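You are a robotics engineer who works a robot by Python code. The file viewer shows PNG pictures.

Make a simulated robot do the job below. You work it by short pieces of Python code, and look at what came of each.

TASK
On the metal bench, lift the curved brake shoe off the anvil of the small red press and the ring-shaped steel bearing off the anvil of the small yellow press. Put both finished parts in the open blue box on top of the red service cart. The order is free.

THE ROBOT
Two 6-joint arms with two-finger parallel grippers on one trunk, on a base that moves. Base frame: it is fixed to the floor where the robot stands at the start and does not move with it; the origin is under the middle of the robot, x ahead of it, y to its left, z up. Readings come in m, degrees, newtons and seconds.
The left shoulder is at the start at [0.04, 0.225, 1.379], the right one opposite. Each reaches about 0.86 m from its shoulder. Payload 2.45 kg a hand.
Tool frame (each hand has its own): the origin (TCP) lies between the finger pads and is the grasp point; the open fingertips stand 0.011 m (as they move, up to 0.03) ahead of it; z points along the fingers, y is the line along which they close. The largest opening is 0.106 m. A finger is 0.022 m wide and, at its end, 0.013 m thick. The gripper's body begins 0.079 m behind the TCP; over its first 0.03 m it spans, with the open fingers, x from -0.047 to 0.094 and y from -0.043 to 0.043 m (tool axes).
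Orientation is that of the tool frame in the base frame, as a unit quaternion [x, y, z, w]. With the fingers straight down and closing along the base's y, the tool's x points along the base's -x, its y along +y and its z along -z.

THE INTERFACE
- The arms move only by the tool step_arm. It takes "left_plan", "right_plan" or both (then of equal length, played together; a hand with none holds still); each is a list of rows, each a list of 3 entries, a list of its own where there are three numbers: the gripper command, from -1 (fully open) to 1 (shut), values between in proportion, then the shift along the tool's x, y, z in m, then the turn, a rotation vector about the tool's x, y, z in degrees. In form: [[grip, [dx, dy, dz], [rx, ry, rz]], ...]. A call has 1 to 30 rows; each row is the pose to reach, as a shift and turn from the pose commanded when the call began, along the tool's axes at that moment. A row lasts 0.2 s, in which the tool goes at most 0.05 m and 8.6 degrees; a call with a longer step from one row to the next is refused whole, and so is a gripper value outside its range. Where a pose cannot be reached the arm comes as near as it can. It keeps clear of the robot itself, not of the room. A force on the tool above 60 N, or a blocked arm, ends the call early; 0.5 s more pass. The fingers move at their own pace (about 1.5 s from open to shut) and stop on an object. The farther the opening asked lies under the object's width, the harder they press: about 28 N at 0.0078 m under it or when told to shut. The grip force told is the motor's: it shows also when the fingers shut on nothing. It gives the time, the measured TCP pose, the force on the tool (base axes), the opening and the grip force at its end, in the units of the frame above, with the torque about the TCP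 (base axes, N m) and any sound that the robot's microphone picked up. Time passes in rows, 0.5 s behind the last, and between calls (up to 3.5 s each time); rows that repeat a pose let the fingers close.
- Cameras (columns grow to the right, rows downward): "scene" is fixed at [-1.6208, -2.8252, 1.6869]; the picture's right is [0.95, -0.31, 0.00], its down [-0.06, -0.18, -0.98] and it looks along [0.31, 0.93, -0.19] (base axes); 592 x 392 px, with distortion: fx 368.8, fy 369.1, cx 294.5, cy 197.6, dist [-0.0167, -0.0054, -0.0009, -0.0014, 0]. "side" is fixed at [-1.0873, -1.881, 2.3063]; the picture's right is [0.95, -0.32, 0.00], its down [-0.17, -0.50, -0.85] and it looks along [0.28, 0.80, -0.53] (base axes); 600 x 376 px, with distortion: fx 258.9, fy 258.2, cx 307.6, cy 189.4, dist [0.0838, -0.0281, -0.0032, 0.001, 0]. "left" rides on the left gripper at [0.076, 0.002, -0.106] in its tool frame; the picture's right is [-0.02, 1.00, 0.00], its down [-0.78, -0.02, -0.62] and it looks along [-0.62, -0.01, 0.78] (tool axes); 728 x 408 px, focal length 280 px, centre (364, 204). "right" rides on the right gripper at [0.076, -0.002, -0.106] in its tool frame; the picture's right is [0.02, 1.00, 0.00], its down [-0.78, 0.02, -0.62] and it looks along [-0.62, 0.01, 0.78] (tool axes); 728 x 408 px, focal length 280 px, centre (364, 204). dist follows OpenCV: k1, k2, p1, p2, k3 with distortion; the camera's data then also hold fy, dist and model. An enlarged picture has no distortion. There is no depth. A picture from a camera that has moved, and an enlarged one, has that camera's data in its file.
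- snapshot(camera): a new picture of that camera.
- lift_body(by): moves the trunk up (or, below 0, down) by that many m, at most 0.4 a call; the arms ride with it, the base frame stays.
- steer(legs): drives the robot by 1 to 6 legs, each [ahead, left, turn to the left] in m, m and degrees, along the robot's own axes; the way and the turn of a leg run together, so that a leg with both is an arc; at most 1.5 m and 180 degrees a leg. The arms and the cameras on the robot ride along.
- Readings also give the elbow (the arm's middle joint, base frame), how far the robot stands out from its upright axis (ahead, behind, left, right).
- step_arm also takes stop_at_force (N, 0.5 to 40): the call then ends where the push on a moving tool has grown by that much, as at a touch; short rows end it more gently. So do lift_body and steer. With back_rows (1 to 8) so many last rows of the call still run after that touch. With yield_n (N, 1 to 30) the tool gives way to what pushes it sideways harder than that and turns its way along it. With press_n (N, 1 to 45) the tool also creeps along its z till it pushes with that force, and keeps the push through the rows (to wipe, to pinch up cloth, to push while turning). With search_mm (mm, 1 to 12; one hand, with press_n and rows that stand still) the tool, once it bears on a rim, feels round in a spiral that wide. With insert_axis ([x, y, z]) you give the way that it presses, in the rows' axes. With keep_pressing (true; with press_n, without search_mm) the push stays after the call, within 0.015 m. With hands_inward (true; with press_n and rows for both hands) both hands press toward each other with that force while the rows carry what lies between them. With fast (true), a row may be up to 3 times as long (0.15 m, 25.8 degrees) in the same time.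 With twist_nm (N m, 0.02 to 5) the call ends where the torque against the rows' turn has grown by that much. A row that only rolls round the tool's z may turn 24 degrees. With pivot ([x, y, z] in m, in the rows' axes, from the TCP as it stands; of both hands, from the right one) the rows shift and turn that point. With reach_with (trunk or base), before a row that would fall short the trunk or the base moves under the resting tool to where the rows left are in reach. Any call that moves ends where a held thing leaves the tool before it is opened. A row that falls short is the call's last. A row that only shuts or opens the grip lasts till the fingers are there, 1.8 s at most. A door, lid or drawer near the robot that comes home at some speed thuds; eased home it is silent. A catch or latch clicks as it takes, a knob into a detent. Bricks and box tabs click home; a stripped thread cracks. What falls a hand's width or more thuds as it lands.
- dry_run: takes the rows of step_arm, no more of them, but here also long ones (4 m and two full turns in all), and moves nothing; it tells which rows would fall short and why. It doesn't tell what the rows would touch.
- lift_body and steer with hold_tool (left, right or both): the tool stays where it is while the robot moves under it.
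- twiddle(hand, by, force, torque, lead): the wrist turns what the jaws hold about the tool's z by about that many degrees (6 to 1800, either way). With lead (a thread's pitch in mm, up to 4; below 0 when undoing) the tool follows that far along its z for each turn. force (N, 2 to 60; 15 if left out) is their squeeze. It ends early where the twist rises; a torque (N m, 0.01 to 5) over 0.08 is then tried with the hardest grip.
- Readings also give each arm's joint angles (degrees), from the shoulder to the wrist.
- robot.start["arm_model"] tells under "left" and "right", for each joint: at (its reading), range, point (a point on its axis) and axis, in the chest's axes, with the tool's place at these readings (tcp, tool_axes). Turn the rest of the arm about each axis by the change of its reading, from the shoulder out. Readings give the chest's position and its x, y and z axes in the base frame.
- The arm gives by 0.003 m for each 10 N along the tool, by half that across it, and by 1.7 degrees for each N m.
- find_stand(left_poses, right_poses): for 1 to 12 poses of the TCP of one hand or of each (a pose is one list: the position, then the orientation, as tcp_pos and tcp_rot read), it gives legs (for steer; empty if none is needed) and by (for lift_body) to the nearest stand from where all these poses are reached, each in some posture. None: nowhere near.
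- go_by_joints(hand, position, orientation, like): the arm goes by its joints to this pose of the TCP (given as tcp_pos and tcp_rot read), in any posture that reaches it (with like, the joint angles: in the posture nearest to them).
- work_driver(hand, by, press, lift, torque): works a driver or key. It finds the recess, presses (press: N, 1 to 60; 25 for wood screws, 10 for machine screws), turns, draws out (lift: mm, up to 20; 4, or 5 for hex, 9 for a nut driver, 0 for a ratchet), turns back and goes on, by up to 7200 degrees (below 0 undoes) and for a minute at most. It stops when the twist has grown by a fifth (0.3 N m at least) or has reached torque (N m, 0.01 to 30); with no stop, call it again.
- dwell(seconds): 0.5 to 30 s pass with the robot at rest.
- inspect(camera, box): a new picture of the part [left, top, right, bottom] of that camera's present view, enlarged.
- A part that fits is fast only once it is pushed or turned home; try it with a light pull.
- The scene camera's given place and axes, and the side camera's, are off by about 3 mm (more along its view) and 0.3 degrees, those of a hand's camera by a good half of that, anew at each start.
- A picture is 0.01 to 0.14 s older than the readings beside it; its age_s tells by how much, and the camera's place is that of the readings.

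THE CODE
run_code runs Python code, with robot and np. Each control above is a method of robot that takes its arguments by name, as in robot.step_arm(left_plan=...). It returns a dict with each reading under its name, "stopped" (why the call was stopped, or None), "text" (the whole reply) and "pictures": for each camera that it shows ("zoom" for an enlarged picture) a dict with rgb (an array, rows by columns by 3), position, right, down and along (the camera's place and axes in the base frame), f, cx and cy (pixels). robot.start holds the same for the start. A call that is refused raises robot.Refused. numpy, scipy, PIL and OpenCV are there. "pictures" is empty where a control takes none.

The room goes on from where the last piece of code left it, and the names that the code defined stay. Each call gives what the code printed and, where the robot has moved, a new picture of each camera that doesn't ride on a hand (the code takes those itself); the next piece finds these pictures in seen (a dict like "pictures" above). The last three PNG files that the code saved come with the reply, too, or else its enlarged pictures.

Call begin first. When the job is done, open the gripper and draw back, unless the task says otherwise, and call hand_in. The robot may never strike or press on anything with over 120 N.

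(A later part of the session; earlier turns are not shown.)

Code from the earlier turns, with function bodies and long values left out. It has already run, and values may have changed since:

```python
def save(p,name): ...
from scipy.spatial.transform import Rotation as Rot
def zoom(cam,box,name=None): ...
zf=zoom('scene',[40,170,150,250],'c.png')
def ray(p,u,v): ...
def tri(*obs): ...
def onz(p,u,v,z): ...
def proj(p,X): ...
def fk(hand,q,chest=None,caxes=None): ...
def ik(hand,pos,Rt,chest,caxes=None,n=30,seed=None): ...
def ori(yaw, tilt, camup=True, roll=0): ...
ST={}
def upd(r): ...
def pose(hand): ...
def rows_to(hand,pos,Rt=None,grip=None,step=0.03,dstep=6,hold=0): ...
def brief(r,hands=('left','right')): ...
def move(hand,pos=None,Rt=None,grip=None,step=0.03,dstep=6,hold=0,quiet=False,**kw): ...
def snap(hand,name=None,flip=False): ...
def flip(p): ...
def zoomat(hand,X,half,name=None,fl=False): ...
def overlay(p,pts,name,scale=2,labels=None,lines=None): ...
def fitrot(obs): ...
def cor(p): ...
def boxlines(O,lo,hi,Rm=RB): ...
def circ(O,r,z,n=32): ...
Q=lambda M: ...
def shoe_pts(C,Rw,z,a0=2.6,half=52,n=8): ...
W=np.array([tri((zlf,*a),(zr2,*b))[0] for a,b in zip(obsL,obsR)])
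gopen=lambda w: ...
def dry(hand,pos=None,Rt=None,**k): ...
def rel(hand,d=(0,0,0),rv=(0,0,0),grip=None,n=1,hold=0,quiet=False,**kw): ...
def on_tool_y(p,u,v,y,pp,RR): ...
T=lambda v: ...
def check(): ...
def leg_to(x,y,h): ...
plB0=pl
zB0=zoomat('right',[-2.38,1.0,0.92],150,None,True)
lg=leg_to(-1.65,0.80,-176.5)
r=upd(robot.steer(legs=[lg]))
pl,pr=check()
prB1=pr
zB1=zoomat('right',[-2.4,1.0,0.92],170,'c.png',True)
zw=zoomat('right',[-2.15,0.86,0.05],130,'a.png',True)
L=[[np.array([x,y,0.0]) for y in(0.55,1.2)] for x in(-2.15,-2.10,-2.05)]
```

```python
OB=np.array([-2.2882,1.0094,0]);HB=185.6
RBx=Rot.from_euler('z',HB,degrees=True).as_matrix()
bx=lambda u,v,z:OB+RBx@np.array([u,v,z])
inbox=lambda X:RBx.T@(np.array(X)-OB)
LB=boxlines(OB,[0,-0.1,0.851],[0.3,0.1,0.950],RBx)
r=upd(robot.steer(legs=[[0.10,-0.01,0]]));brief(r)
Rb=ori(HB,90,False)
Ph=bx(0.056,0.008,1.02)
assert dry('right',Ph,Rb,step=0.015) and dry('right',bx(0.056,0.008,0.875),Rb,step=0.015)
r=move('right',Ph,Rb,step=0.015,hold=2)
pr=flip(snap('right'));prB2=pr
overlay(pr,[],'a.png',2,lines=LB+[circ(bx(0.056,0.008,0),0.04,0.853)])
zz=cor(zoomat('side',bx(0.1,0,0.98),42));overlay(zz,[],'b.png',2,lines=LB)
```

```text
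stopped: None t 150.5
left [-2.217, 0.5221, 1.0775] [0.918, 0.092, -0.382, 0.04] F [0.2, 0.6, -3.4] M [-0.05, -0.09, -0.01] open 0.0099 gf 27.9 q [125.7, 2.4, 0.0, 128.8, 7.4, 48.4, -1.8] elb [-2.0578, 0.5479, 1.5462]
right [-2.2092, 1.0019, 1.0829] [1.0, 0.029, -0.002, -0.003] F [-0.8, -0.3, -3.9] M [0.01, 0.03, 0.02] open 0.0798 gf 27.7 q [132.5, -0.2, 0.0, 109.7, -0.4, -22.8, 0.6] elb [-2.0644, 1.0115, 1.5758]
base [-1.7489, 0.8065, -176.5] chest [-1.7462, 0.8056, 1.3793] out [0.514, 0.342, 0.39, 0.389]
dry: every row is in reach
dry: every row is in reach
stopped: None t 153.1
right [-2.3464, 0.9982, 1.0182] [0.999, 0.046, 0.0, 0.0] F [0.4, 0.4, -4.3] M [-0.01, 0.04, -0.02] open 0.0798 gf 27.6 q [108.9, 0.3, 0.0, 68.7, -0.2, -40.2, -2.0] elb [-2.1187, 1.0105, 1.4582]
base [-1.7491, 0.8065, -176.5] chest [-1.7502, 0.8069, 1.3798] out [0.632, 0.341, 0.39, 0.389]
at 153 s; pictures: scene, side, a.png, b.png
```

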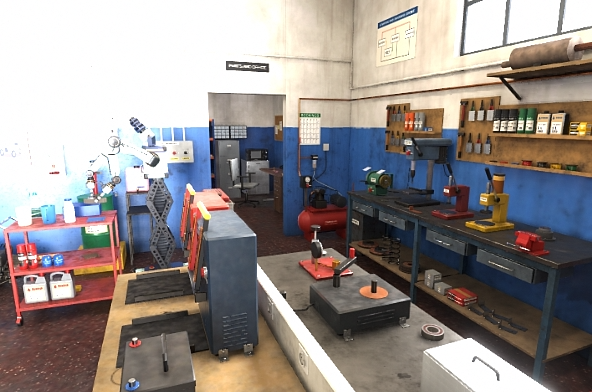

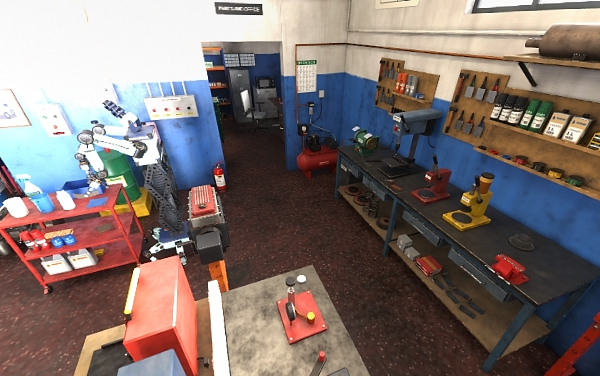

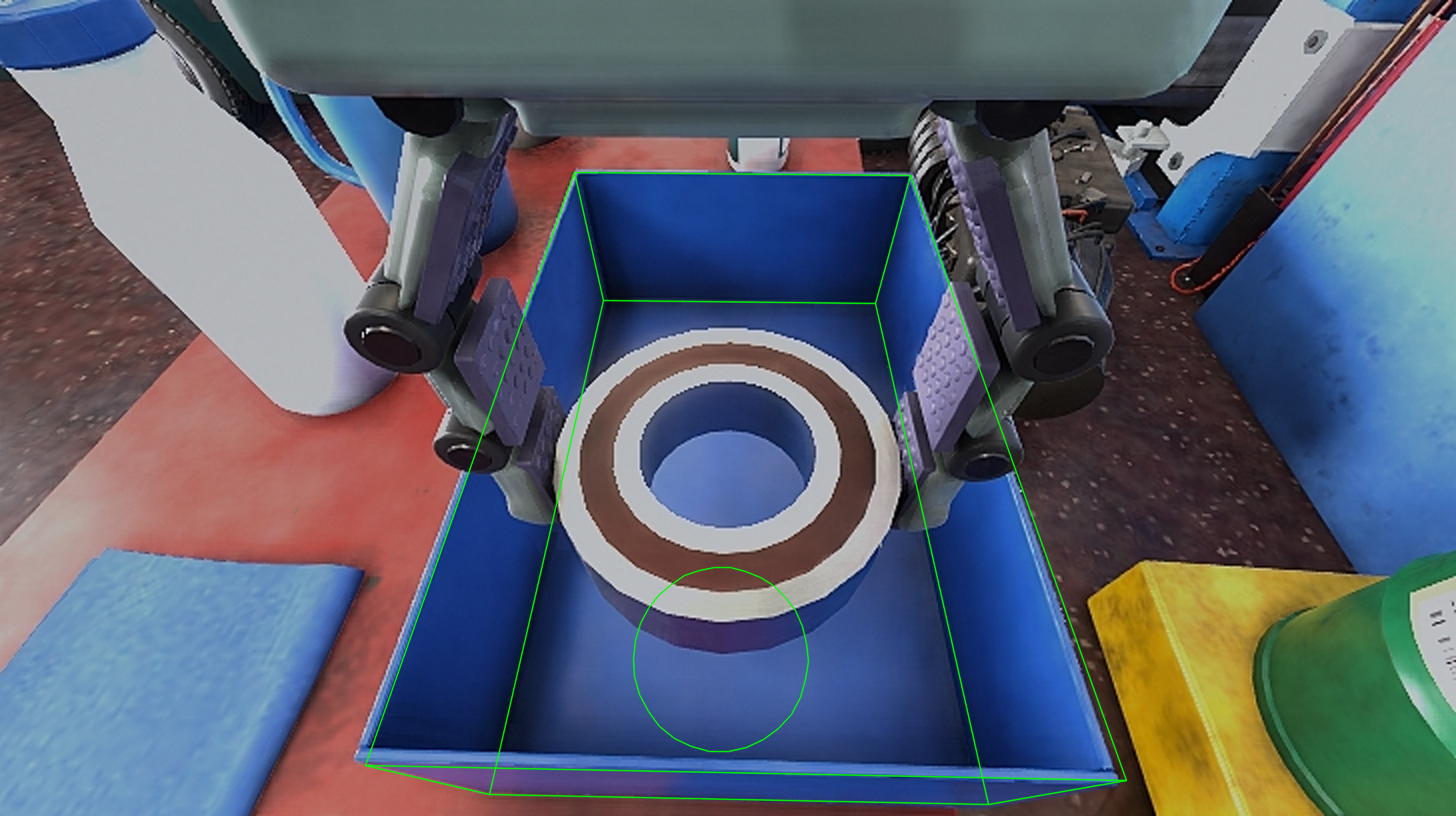

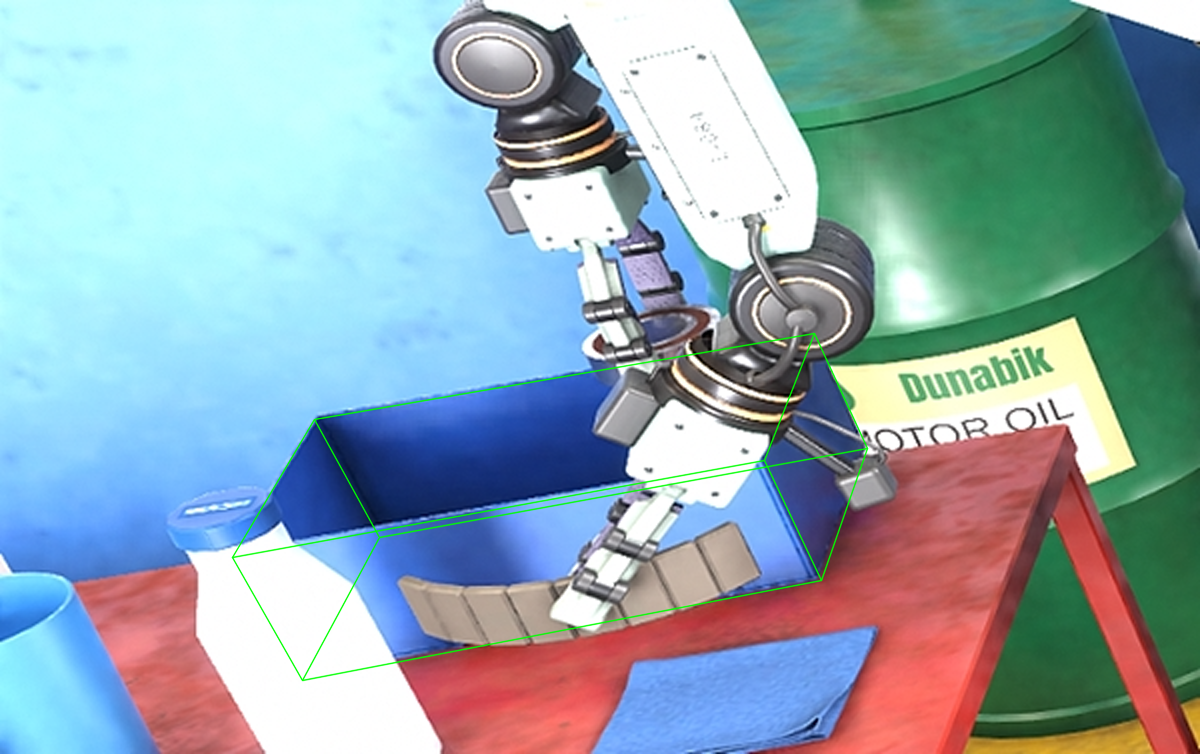

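```python
print(inbox(pose('right')[0]))
r=rel('right',[0,0,-0.065],n=13,hold=1,stop_at_force=4);print(inbox(pose('right')[0]))
assert r['stopped'] is None
pr=flip(snap('right'));overlay(pr,[],'a.png',2,lines=LB)
r=rel('right',[0,0,-0.06],n=12,hold=1,stop_at_force=4);print(inbox(pose('right')[0]))
pr=flip(snap('right'));overlay(pr,[],'b.png',2,lines=LB)
zz=cor(zoomat('scene',bx(0.05,0,0.98),36,'c.png'))
```

```text
[0.059  0.0055 1.0182]
stopped: None t 156.8
right [-2.3471, 0.9972, 0.9518] [0.999, 0.046, 0.0, 0.0] F [0.7, -0.1, -4.2] M [0.01, 0.03, 0.01] open 0.0798 gf 27.9 q [98.7, 0.2, 0.0, 60.7, -0.1, -38.0, -2.0] elb [-2.131, 1.0088, 1.3975]
base [-1.7491, 0.8065, -176.5] chest [-1.7499, 0.8068, 1.3798] out [0.632, 0.341, 0.39, 0.389]
[0.0598 0.0064 0.9518]
stopped: None t 159.9
right [-2.3449, 0.9961, 0.8929] [0.999, 0.046, 0.0, 0.0] F [0.2, 0.5, -2.9] M [0.0, -0.02, 0.0] open 0.0798 gf 28.0 q [88.4, 0.2, 0.0, 50.4, -0.1, -37.9, -2.0] elb [-2.1272, 1.0115, 1.3421]
base [-1.7492, 0.8065, -176.5] chest [-1.7505, 0.8067, 1.3798] out [0.63, 0.341, 0.39, 0.389]
[0.0577 0.0077 0.8929]
at 160 s; pictures: scene, side, a.png, b.png, c.png
```

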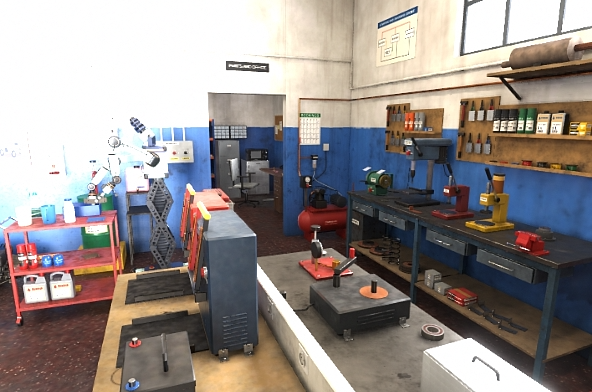

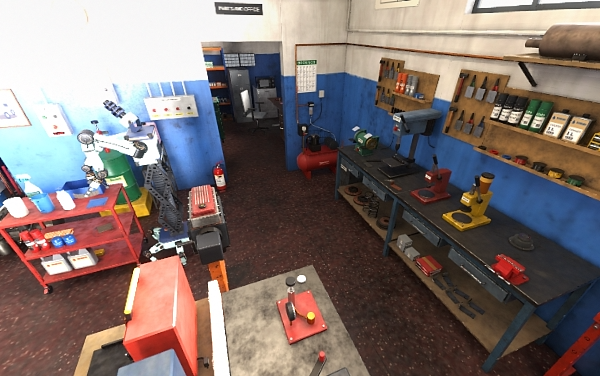

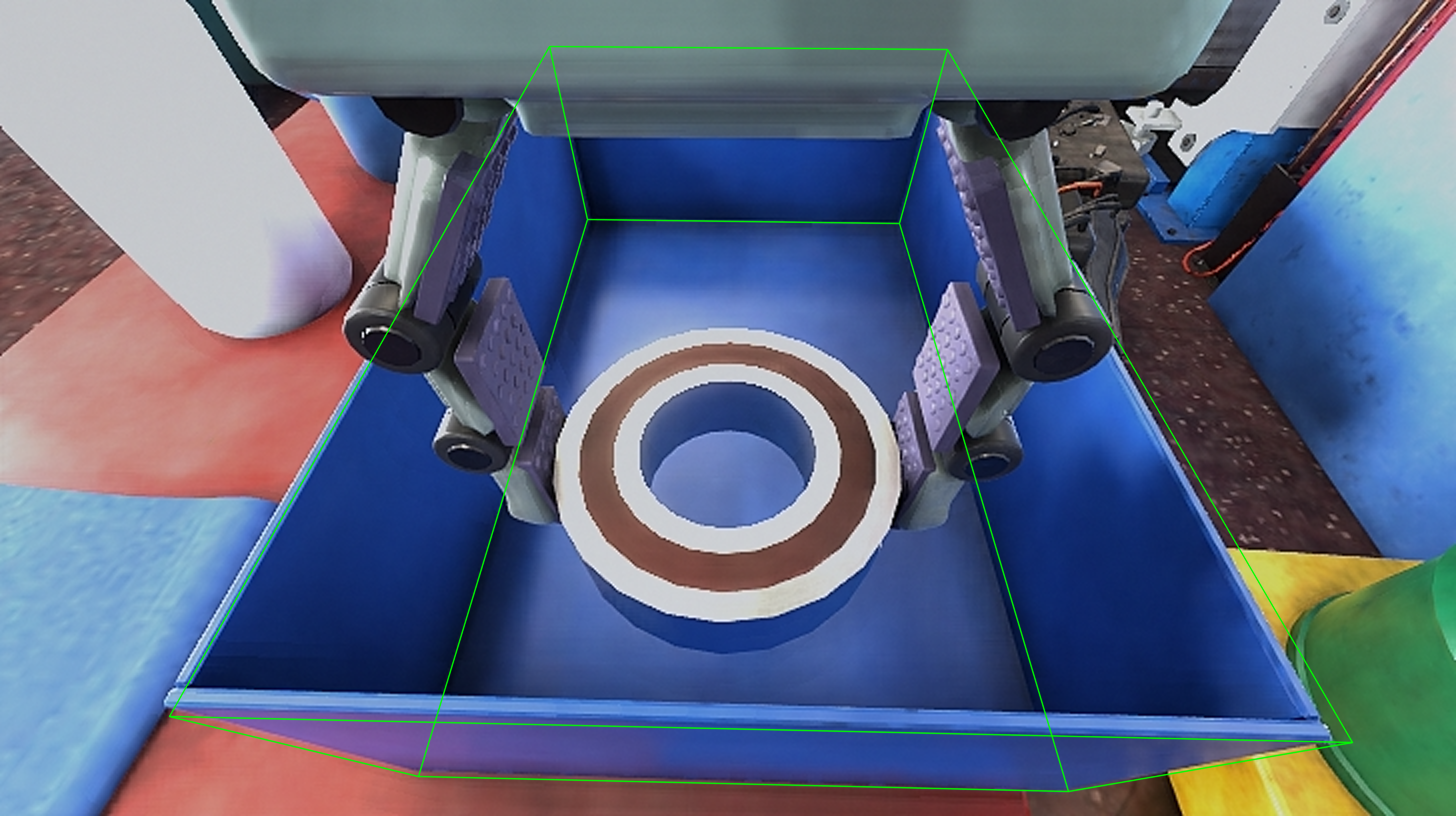

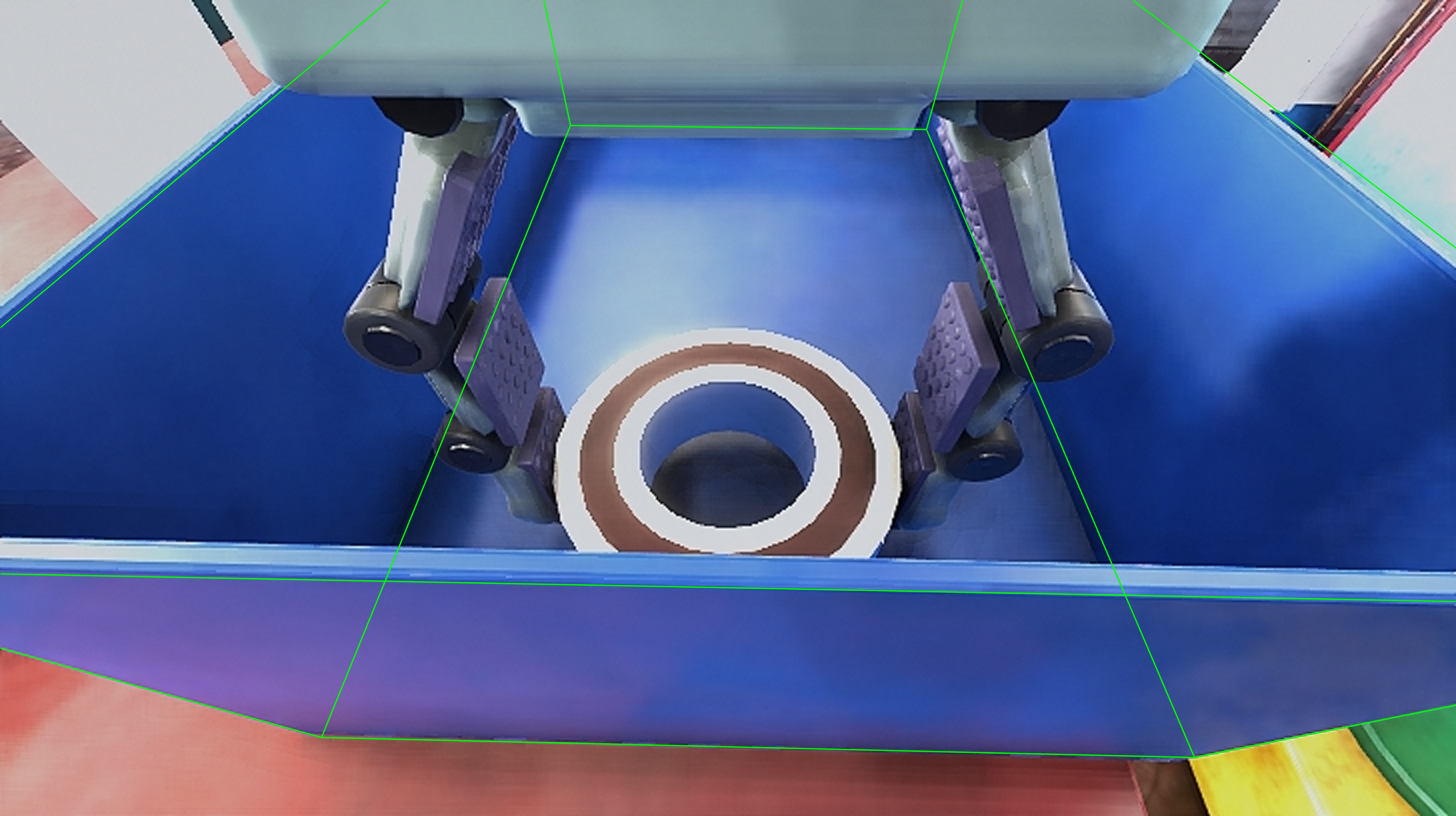

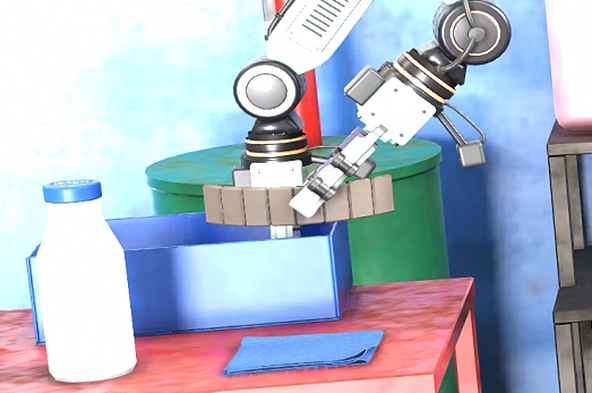

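```python
r=rel('right',[0,0,-0.022],n=22,stop_at_force=3);print(inbox(pose('right')[0]))
r=upd(robot.dwell(seconds=0.6));brief(r,('right',))
pr=flip(snap('right'));save(pr,'a.png')
```

```text
stopped: stopped in row 17 (right hand): the force on the tool changed by as much as was asked; the commanded pose now lies on the row's line, as far along as the tool got t 163.9
right [-2.3453, 0.9974, 0.8774] [0.999, 0.046, 0.0, 0.0] F [-0.5, 0.1, -2.3] M [-0.06, -0.01, 0.03] open 0.0798 gf 27.8 q [85.0, 0.2, 0.0, 46.1, 0.1, -38.9, -2.1] elb [-2.1256, 1.0115, 1.3202]
base [-1.7492, 0.8065, -176.5] chest [-1.7502, 0.8069, 1.3798] out [0.631, 0.341, 0.39, 0.389]
[0.058  0.0064 0.8774]
stopped: None t 164.5
right [-2.3455, 0.9968, 0.8776] [0.999, 0.046, -0.001, 0.0] F [-0.7, 0.0, -2.1] M [-0.02, 0.02, 0.01] open 0.0798 gf 27.7 q [85.2, 0.2, 0.0, 46.6, 0.1, -38.5, -2.2] elb [-2.1225, 1.0114, 1.3222]
base [-1.7492, 0.8065, -176.5] chest [-1.7502, 0.8067, 1.3798] out [0.63, 0.341, 0.39, 0.389]
at 164 s; pictures: scene, side, a.png
```

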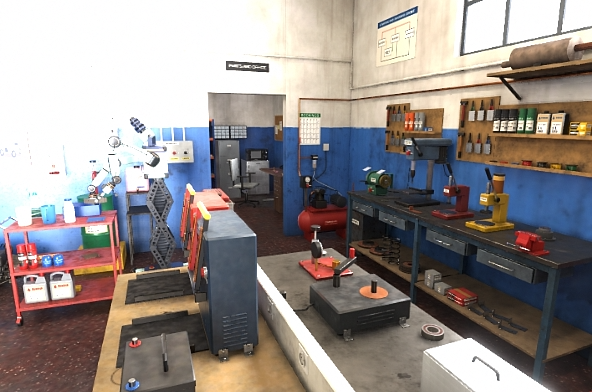

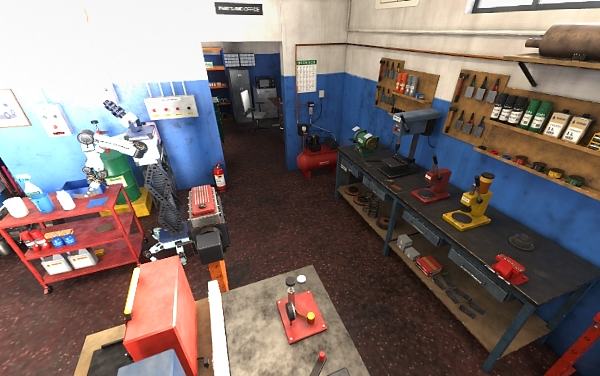

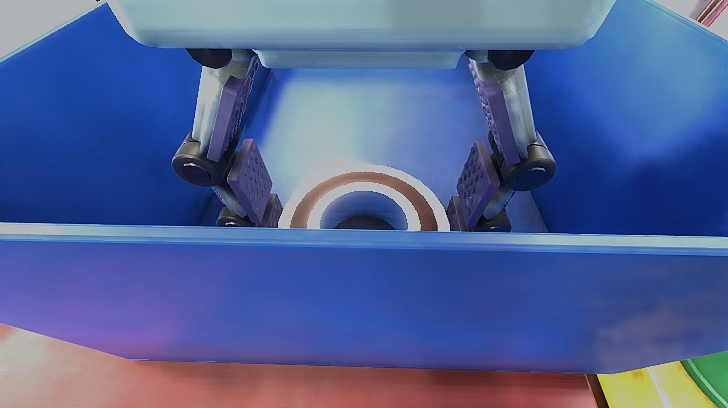

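```python
r=rel('right',grip=gopen(0.094),hold=3)
r=rel('right',[0,0,0.04],n=8,stop_at_force=4)
assert r['stopped'] is None
r=rel('right',[0,0,0.115],n=8,hold=2)
pr=flip(snap('right'));prB3=pr
overlay(pr,[],'a.png',2,lines=LB+[circ(bx(0.058,0.007,0),0.04,0.876)])
```

```text
stopped: None t 165.6
right [-2.3456, 0.9967, 0.8775] [0.999, 0.052, 0.0, -0.001] F [-0.2, -0.2, 0.3] M [-0.02, -0.02, -0.02] open 0.0936 gf 0.0 q [85.0, 0.2, 0.0, 46.2, 0.1, -38.8, -2.7] elb [-2.1245, 1.0088, 1.3202]
base [-1.7491, 0.8065, -176.5] chest [-1.7497, 0.8067, 1.3798] out [0.63, 0.341, 0.39, 0.389]
stopped: None t 168.0
right [-2.3459, 0.9967, 0.9182] [0.999, 0.052, 0.0, -0.001] F [0.2, -0.4, 0.0] M [0.03, -0.02, 0.01] open 0.0936 gf 0.3 q [92.8, 0.3, 0.0, 54.9, 0.1, -37.9, -2.7] elb [-2.129, 1.0121, 1.3635]
base [-1.7492, 0.8065, -176.5] chest [-1.7499, 0.8067, 1.3798] out [0.631, 0.341, 0.39, 0.389]
stopped: None t 170.3
right [-2.345, 0.9975, 1.0328] [0.999, 0.052, 0.0, -0.001] F [-0.1, -0.9, -0.6] M [0.0, 0.01, 0.0] open 0.0936 gf 0.1 q [111.2, 0.3, 0.0, 70.4, -0.1, -40.7, -2.6] elb [-2.1165, 1.0134, 1.4685]
base [-1.7492, 0.8065, -176.5] chest [-1.7503, 0.8067, 1.3798] out [0.631, 0.341, 0.39, 0.389]
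at 170 s; pictures: scene, side, a.png
```

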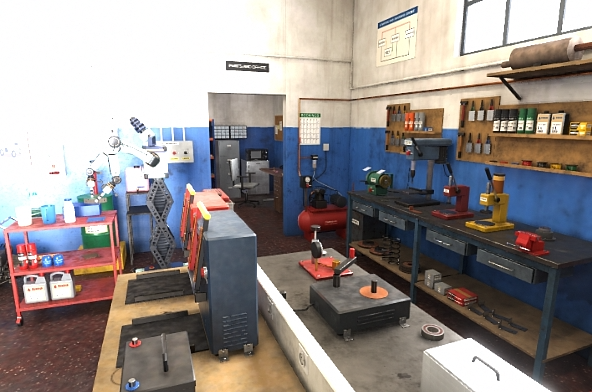

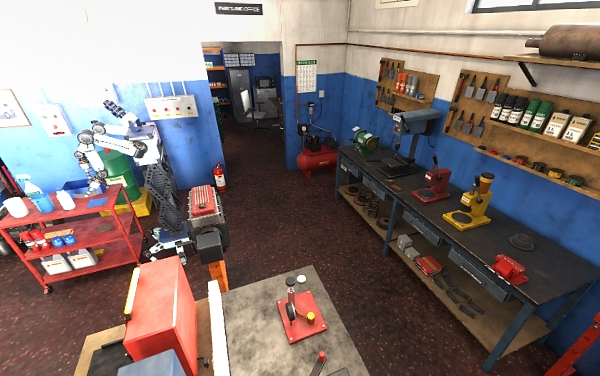

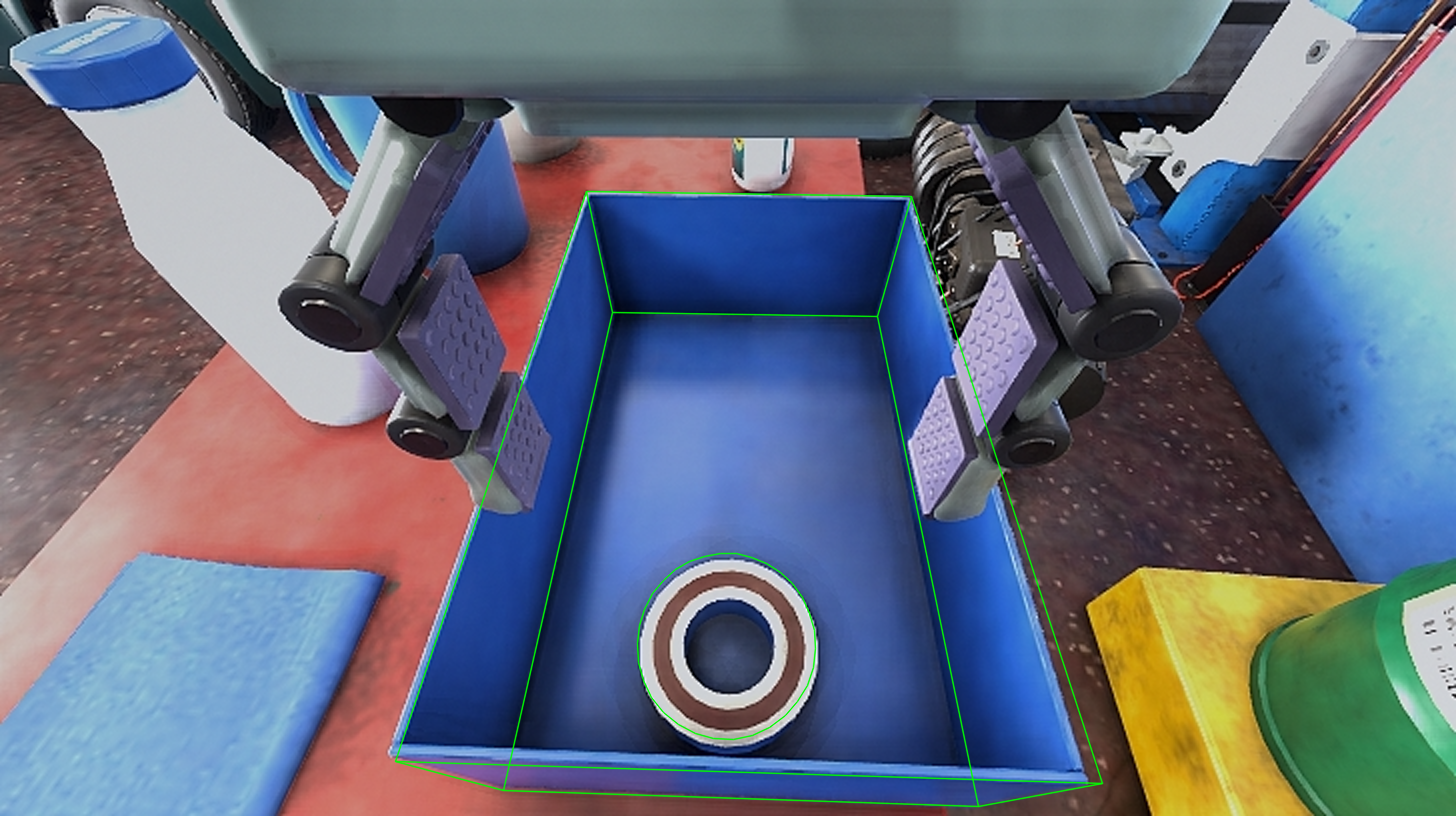

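```python
cn=[onz(prB3,u/2,v/2,0.95) for u,v in[(390,752),(1086,781),(584,192),(912,197)]]
print([inbox(c) for c in cn])
Pr=np.array([-2.17,1.007,1.10])
assert dry('right',Pr,ori(183.5,90,False),step=0.02)
r=move('right',Pr,ori(183.5,90,False),step=0.02,hold=1)
pg=np.array([0.6684,-0.1855,0.962]);Rg=Rot.from_quat([-0.061,0.922,0.029,0.382]).as_matrix()
shoeW=[np.r_[w[:2],z] for w in W for z in(0.9655,0.924)]+[np.array([0.6211,-0.2496,0.925]),np.array([0.7717,-0.2434,0.925])]
shoeT=np.array([Rg.T@(p-pg) for p in shoeW])
lk=np.array([-0.62,0,0.78]);dn=np.array([0.78,0,0.62])
camT=np.array([np.array([0.076,0.002,-0.106])+a*lk+b*dn+[0,c,0] for a in(0.006,-0.032) for b in(-0.018,0.018) for c in(-0.018,0.018)])
bodyT=np.array([[x,y,z] for x in(-0.026,0.026) for y in(-0.045,0.045) for z in(-0.079,-0.125)])
for yaw in(0,5,12,20,-10):
    Rt=ori(yaw,45,False)
    s=shoeT@Rt.T;c=camT@Rt.T;b=bodyT@Rt.T
    print(yaw,'shoe',s.min(0),s.max(0),'cam',c.min(0),c.max(0),'body',b.min(0)[1],b.max(0)[1],'len',round(s[:,0].max()-c[:,0].min(),3))
pL,RL=pose('left')
pl=flip(snap('left'));overlay(pl,list(pL+shoeT@RL.T),'a.png',2)
```

```text
[array([0.002, 0.102, 0.95 ]), array([ 0.0002, -0.0959,  0.95  ]), array([0.2982, 0.1007, 0.95  ]), array([ 0.2979, -0.1007,  0.95  ])]
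dry: every row is in reach
stopped: None t 172.9
right [-2.169, 1.0077, 1.1014] [1.0, 0.03, 0.0, 0.003] F [-0.2, 0.1, 1.4] M [0.01, -0.03, 0.0] open 0.0936 gf 0.0 q [139.3, 0.6, 0.0, 120.0, -0.5, -19.2, 0.2] elb [-2.0392, 1.0191, 1.6069]
base [-1.7492, 0.8065, -176.5] chest [-1.7506, 0.8067, 1.3798] out [0.518, 0.341, 0.39, 0.389]
0 shoe [-0.0663 -0.0715 -0.038 ] [ 0.0998 -0.0008  0.0038] cam [-0.1624 -0.016   0.0027] [-0.1207  0.02    0.0427] body -0.045 0.045 len 0.262
5 shoe [-0.0633 -0.063  -0.038 ] [0.1035 0.0008 0.0038] cam [-0.1635 -0.0301  0.0027] [-0.1189  0.0094  0.0427] body -0.054134652338277675 0.04156245532816892 len 0.267
12 shoe [-0.0584 -0.0677 -0.038 ] [0.1074 0.0035 0.0038] cam [-0.163  -0.0494  0.0027] [-0.1148 -0.0055  0.0427] body -0.06621602276926622 0.03622480641036573 len 0.27
20 shoe [-0.0516 -0.0729 -0.038 ] [0.1133 0.0099 0.0038] cam [-0.1595 -0.0706  0.0027] [-0.108  -0.0225  0.0427] body -0.07880472709521014 0.02946839551502319 len 0.273
-10 shoe [-0.0708 -0.0869 -0.038 ] [0.0902 0.     0.0038] cam [-0.1627  0.0052  0.0027] [-0.1154  0.0479  0.0427] body -0.03780859527519379 0.06285730728486426 len 0.253
at 173 s; pictures: scene, side, a.png
```

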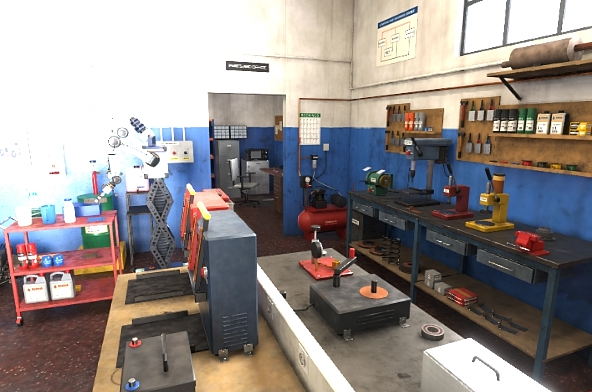

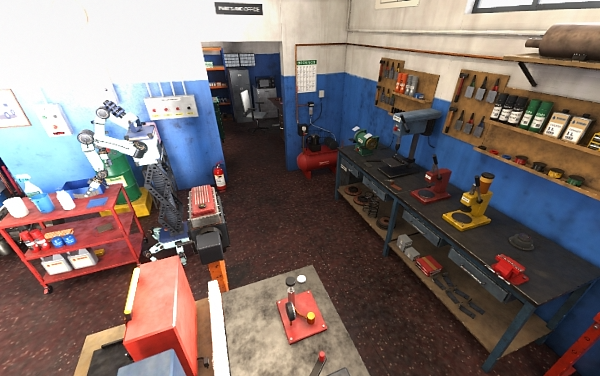

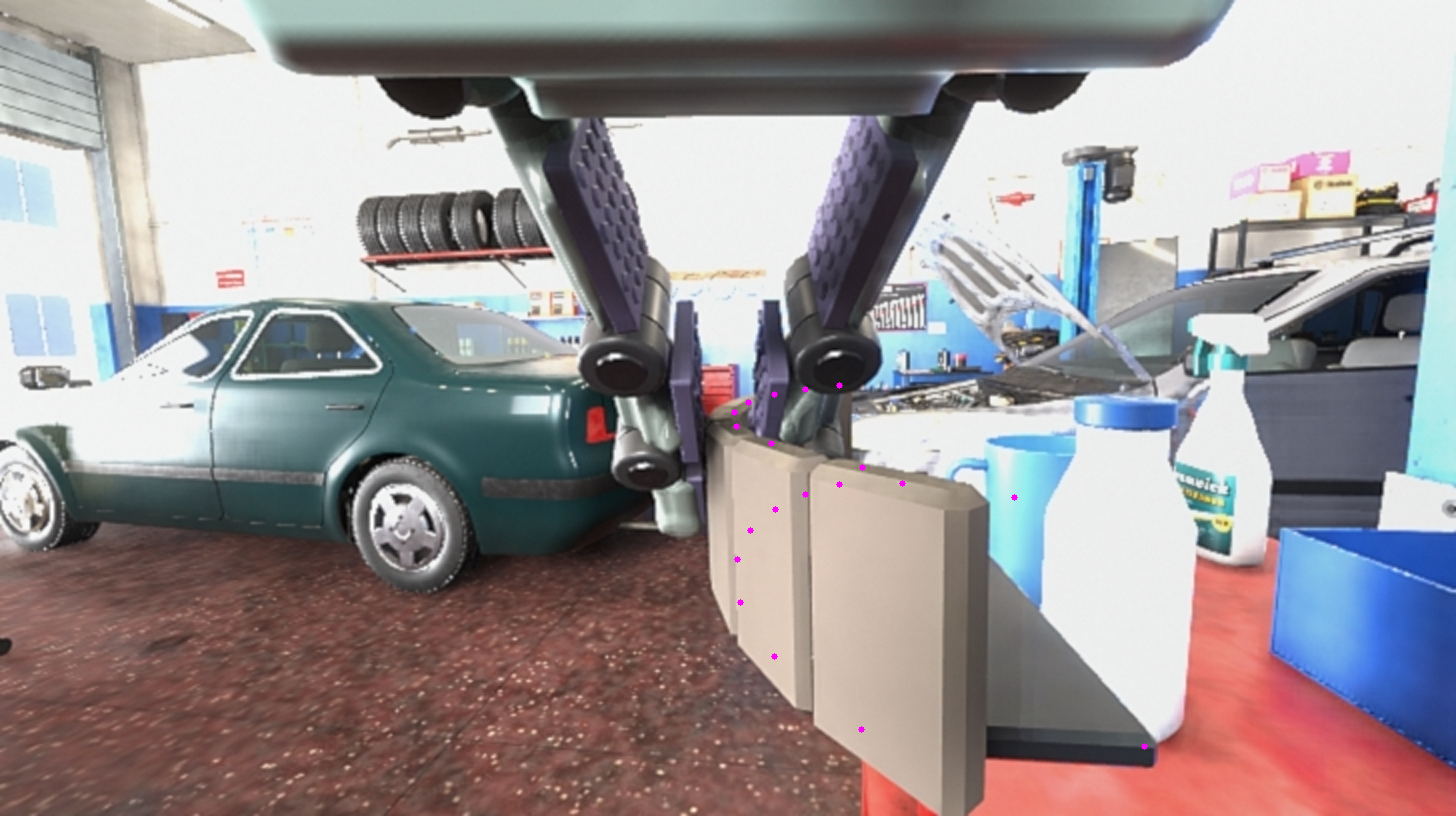

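```python
HS=HB-10
PSb=bx(0.186,0.010,0.892);RSb=ori(HS,45,False)
fw=np.array([np.cos(np.radians(HS)),np.sin(np.radians(HS)),0]);lf=np.array([-fw[1],fw[0],0])
baseT=PSb-0.70*fw-0.225*lf;print(PSb,baseT)
cax=Rot.from_euler('z',HS,degrees=True).as_matrix().T
for zz_ in(0.892,0.95,1.03):
    print(ik('left',np.r_[PSb[:2],zz_],RSb,np.r_[baseT[:2],1.38],cax,n=6))
c=np.array(ST['chest position']);ca=np.array(ST['chest axes']);hh=np.degrees(np.arctan2(ca[0][1],ca[0][0]))
Pl=c+0.49*ca[0]+0.225*ca[1];Pl[2]=1.08
assert dry('left',Pl,ori(hh,45,False),dstep=2)
r=move('left',Pl,ori(hh,45,False),step=0.01,dstep=1.5,hold=1)
b0=baseT-0.045*fw
lg=leg_to(b0[0],b0[1],-176.5);print(lg)
r=upd(robot.steer(legs=[lg,[0,0,float(HS-183.5)]]));brief(r)
pl,pr=check()
```

```text
[-2.4723  0.9813  0.892 ] [-1.7571  1.1519  0.892 ]
[array([80.8,  0. ,  0. , 49.3, -0. , 13.5,  0. ])]
[array([92.4,  0. ,  0. , 63.1, -0. , 15.7,  0. ])]
[array([105.8,   0. ,   0. ,  75.4,  -0. ,  14.6,   0. ])]
dry: every row is in reach
stopped: None t 174.9
left [-2.2245, 0.552, 1.0804] [0.924, 0.028, -0.381, 0.01] F [-0.6, 0.3, -4.0] M [-0.09, -0.07, -0.01] open 0.0099 gf 27.8 q [126.8, 0.1, 0.0, 129.1, -0.2, 47.1, 0.1] elb [-2.0524, 0.5638, 1.5487]
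base [-1.7491, 0.8065, -176.5] chest [-1.7499, 0.8066, 1.3798] out [0.518, 0.341, 0.39, 0.389]
[-0.05763820765752775, -0.3390922469367772, 0.0]
stopped: None t 181.7
left [-2.2163, 0.9626, 1.0804] [0.923, -0.036, -0.382, -0.017] F [0.0, -0.3, -4.3] M [-0.1, -0.06, 0.0] open 0.0099 gf 28.0 q [126.9, 0.2, 0.0, 129.2, -0.2, 47.1, 0.0] elb [-2.0449, 0.9499, 1.5497]
right [-2.0984, 1.4056, 1.1014] [0.999, -0.044, 0.001, 0.002] F [-0.1, 0.4, -0.4] M [-0.04, 0.02, -0.01] open 0.0936 gf 0.0 q [139.2, 0.6, 0.0, 119.9, -0.9, -19.5, 1.0] elb [-1.9682, 1.3989, 1.6071]
base [-1.7098, 1.1505, 175.5] chest [-1.7109, 1.1491, 1.379] out [0.516, 0.337, 0.389, 0.389]
at 182 s; pictures: scene, side, a.png
```

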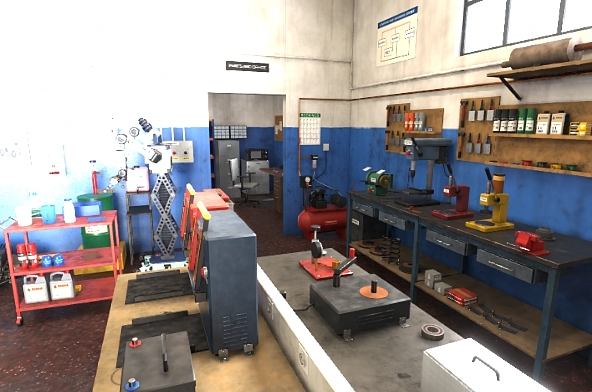

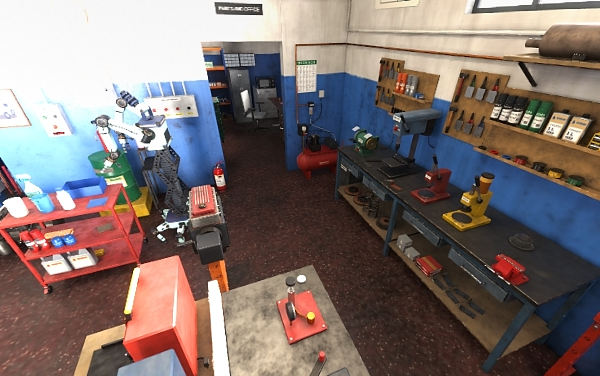

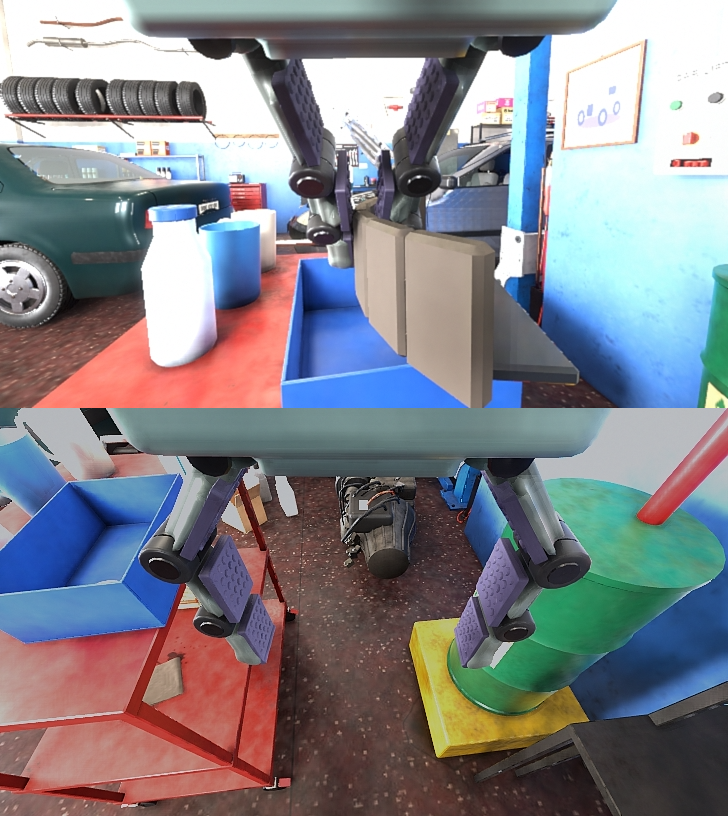

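```python
r=upd(robot.steer(legs=[[0.042,0,0]]));brief(r,('left',))
r=upd(robot.dwell(seconds=0.5))
Ph=np.r_[PSb[:2],1.03]
print(ik('left',PSb,RSb,np.array(ST['chest position']),ST['chest axes'],n=6))
assert dry('left',Ph,RSb,step=0.015) and dry('left',PSb,RSb,step=0.015)
r=move('left',Ph,RSb,step=0.015,hold=2)
def show(extra=True):
    pL,RL=pose('left')
    s=np.array([inbox(p) for p in pL+shoeT@RL.T]);c=np.array([inbox(p) for p in pL+camT@RL.T])
    print('tcp',inbox(pL),'shoe',s.min(0),s.max(0),'cam',c.min(0),c.max(0))
    pl=flip(snap('left'));overlay(pl,[],'a.png',2,lines=LB)
    zz=cor(zoomat('side',bx(0.13,0,0.97),40));overlay(zz,list(pL+camT@RL.T),'b.png',2,lines=LB)
    zr=zoomat('right',bx(0.13,0,0.97),150,None,True);overlay(zr,list(pL+camT@RL.T)+list(pL+shoeT@RL.T),'c.png',2,lines=LB)
    return pl
pl=show()
```

```text
stopped: None t 183.7
left [-2.2527, 0.9655, 1.0834] [0.923, -0.036, -0.384, -0.015] F [0.6, -0.2, -4.6] M [-0.13, -0.07, 0.0] open 0.0099 gf 27.8 q [126.9, 0.2, 0.0, 129.2, -0.2, 47.1, 0.0] elb [-2.0897, 0.9528, 1.5516]
base [-1.7577, 1.1518, 175.7] chest [-1.7467, 1.1511, 1.3801] out [0.512, 0.331, 0.389, 0.39]
[array([81.1, -0.1,  0. , 49. ,  0.4, 13.1, -0.4])]
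dry: every row is in reach
dry: every row is in reach
stopped: None t 189.1
left [-2.4718, 0.9827, 1.0322] [0.923, -0.036, -0.383, -0.016] F [-0.1, 0.0, -4.3] M [-0.11, -0.06, 0.01] open 0.0099 gf 27.6 q [106.3, -0.1, 0.0, 75.2, -0.2, 14.1, 0.3] elb [-2.1284, 0.9562, 1.4405]
base [-1.7578, 1.1518, 175.7] chest [-1.7546, 1.1523, 1.3793] out [0.732, 0.331, 0.389, 0.39]
tcp [0.1853 0.0087 1.0322] shoe [ 0.1146 -0.0784  0.9942] [0.2754 0.0087 1.0362] cam [0.0226 0.0142 1.0347] [0.07   0.0569 1.0747]
at 189 s; pictures: scene, side, a.png, b.png, c.png
```

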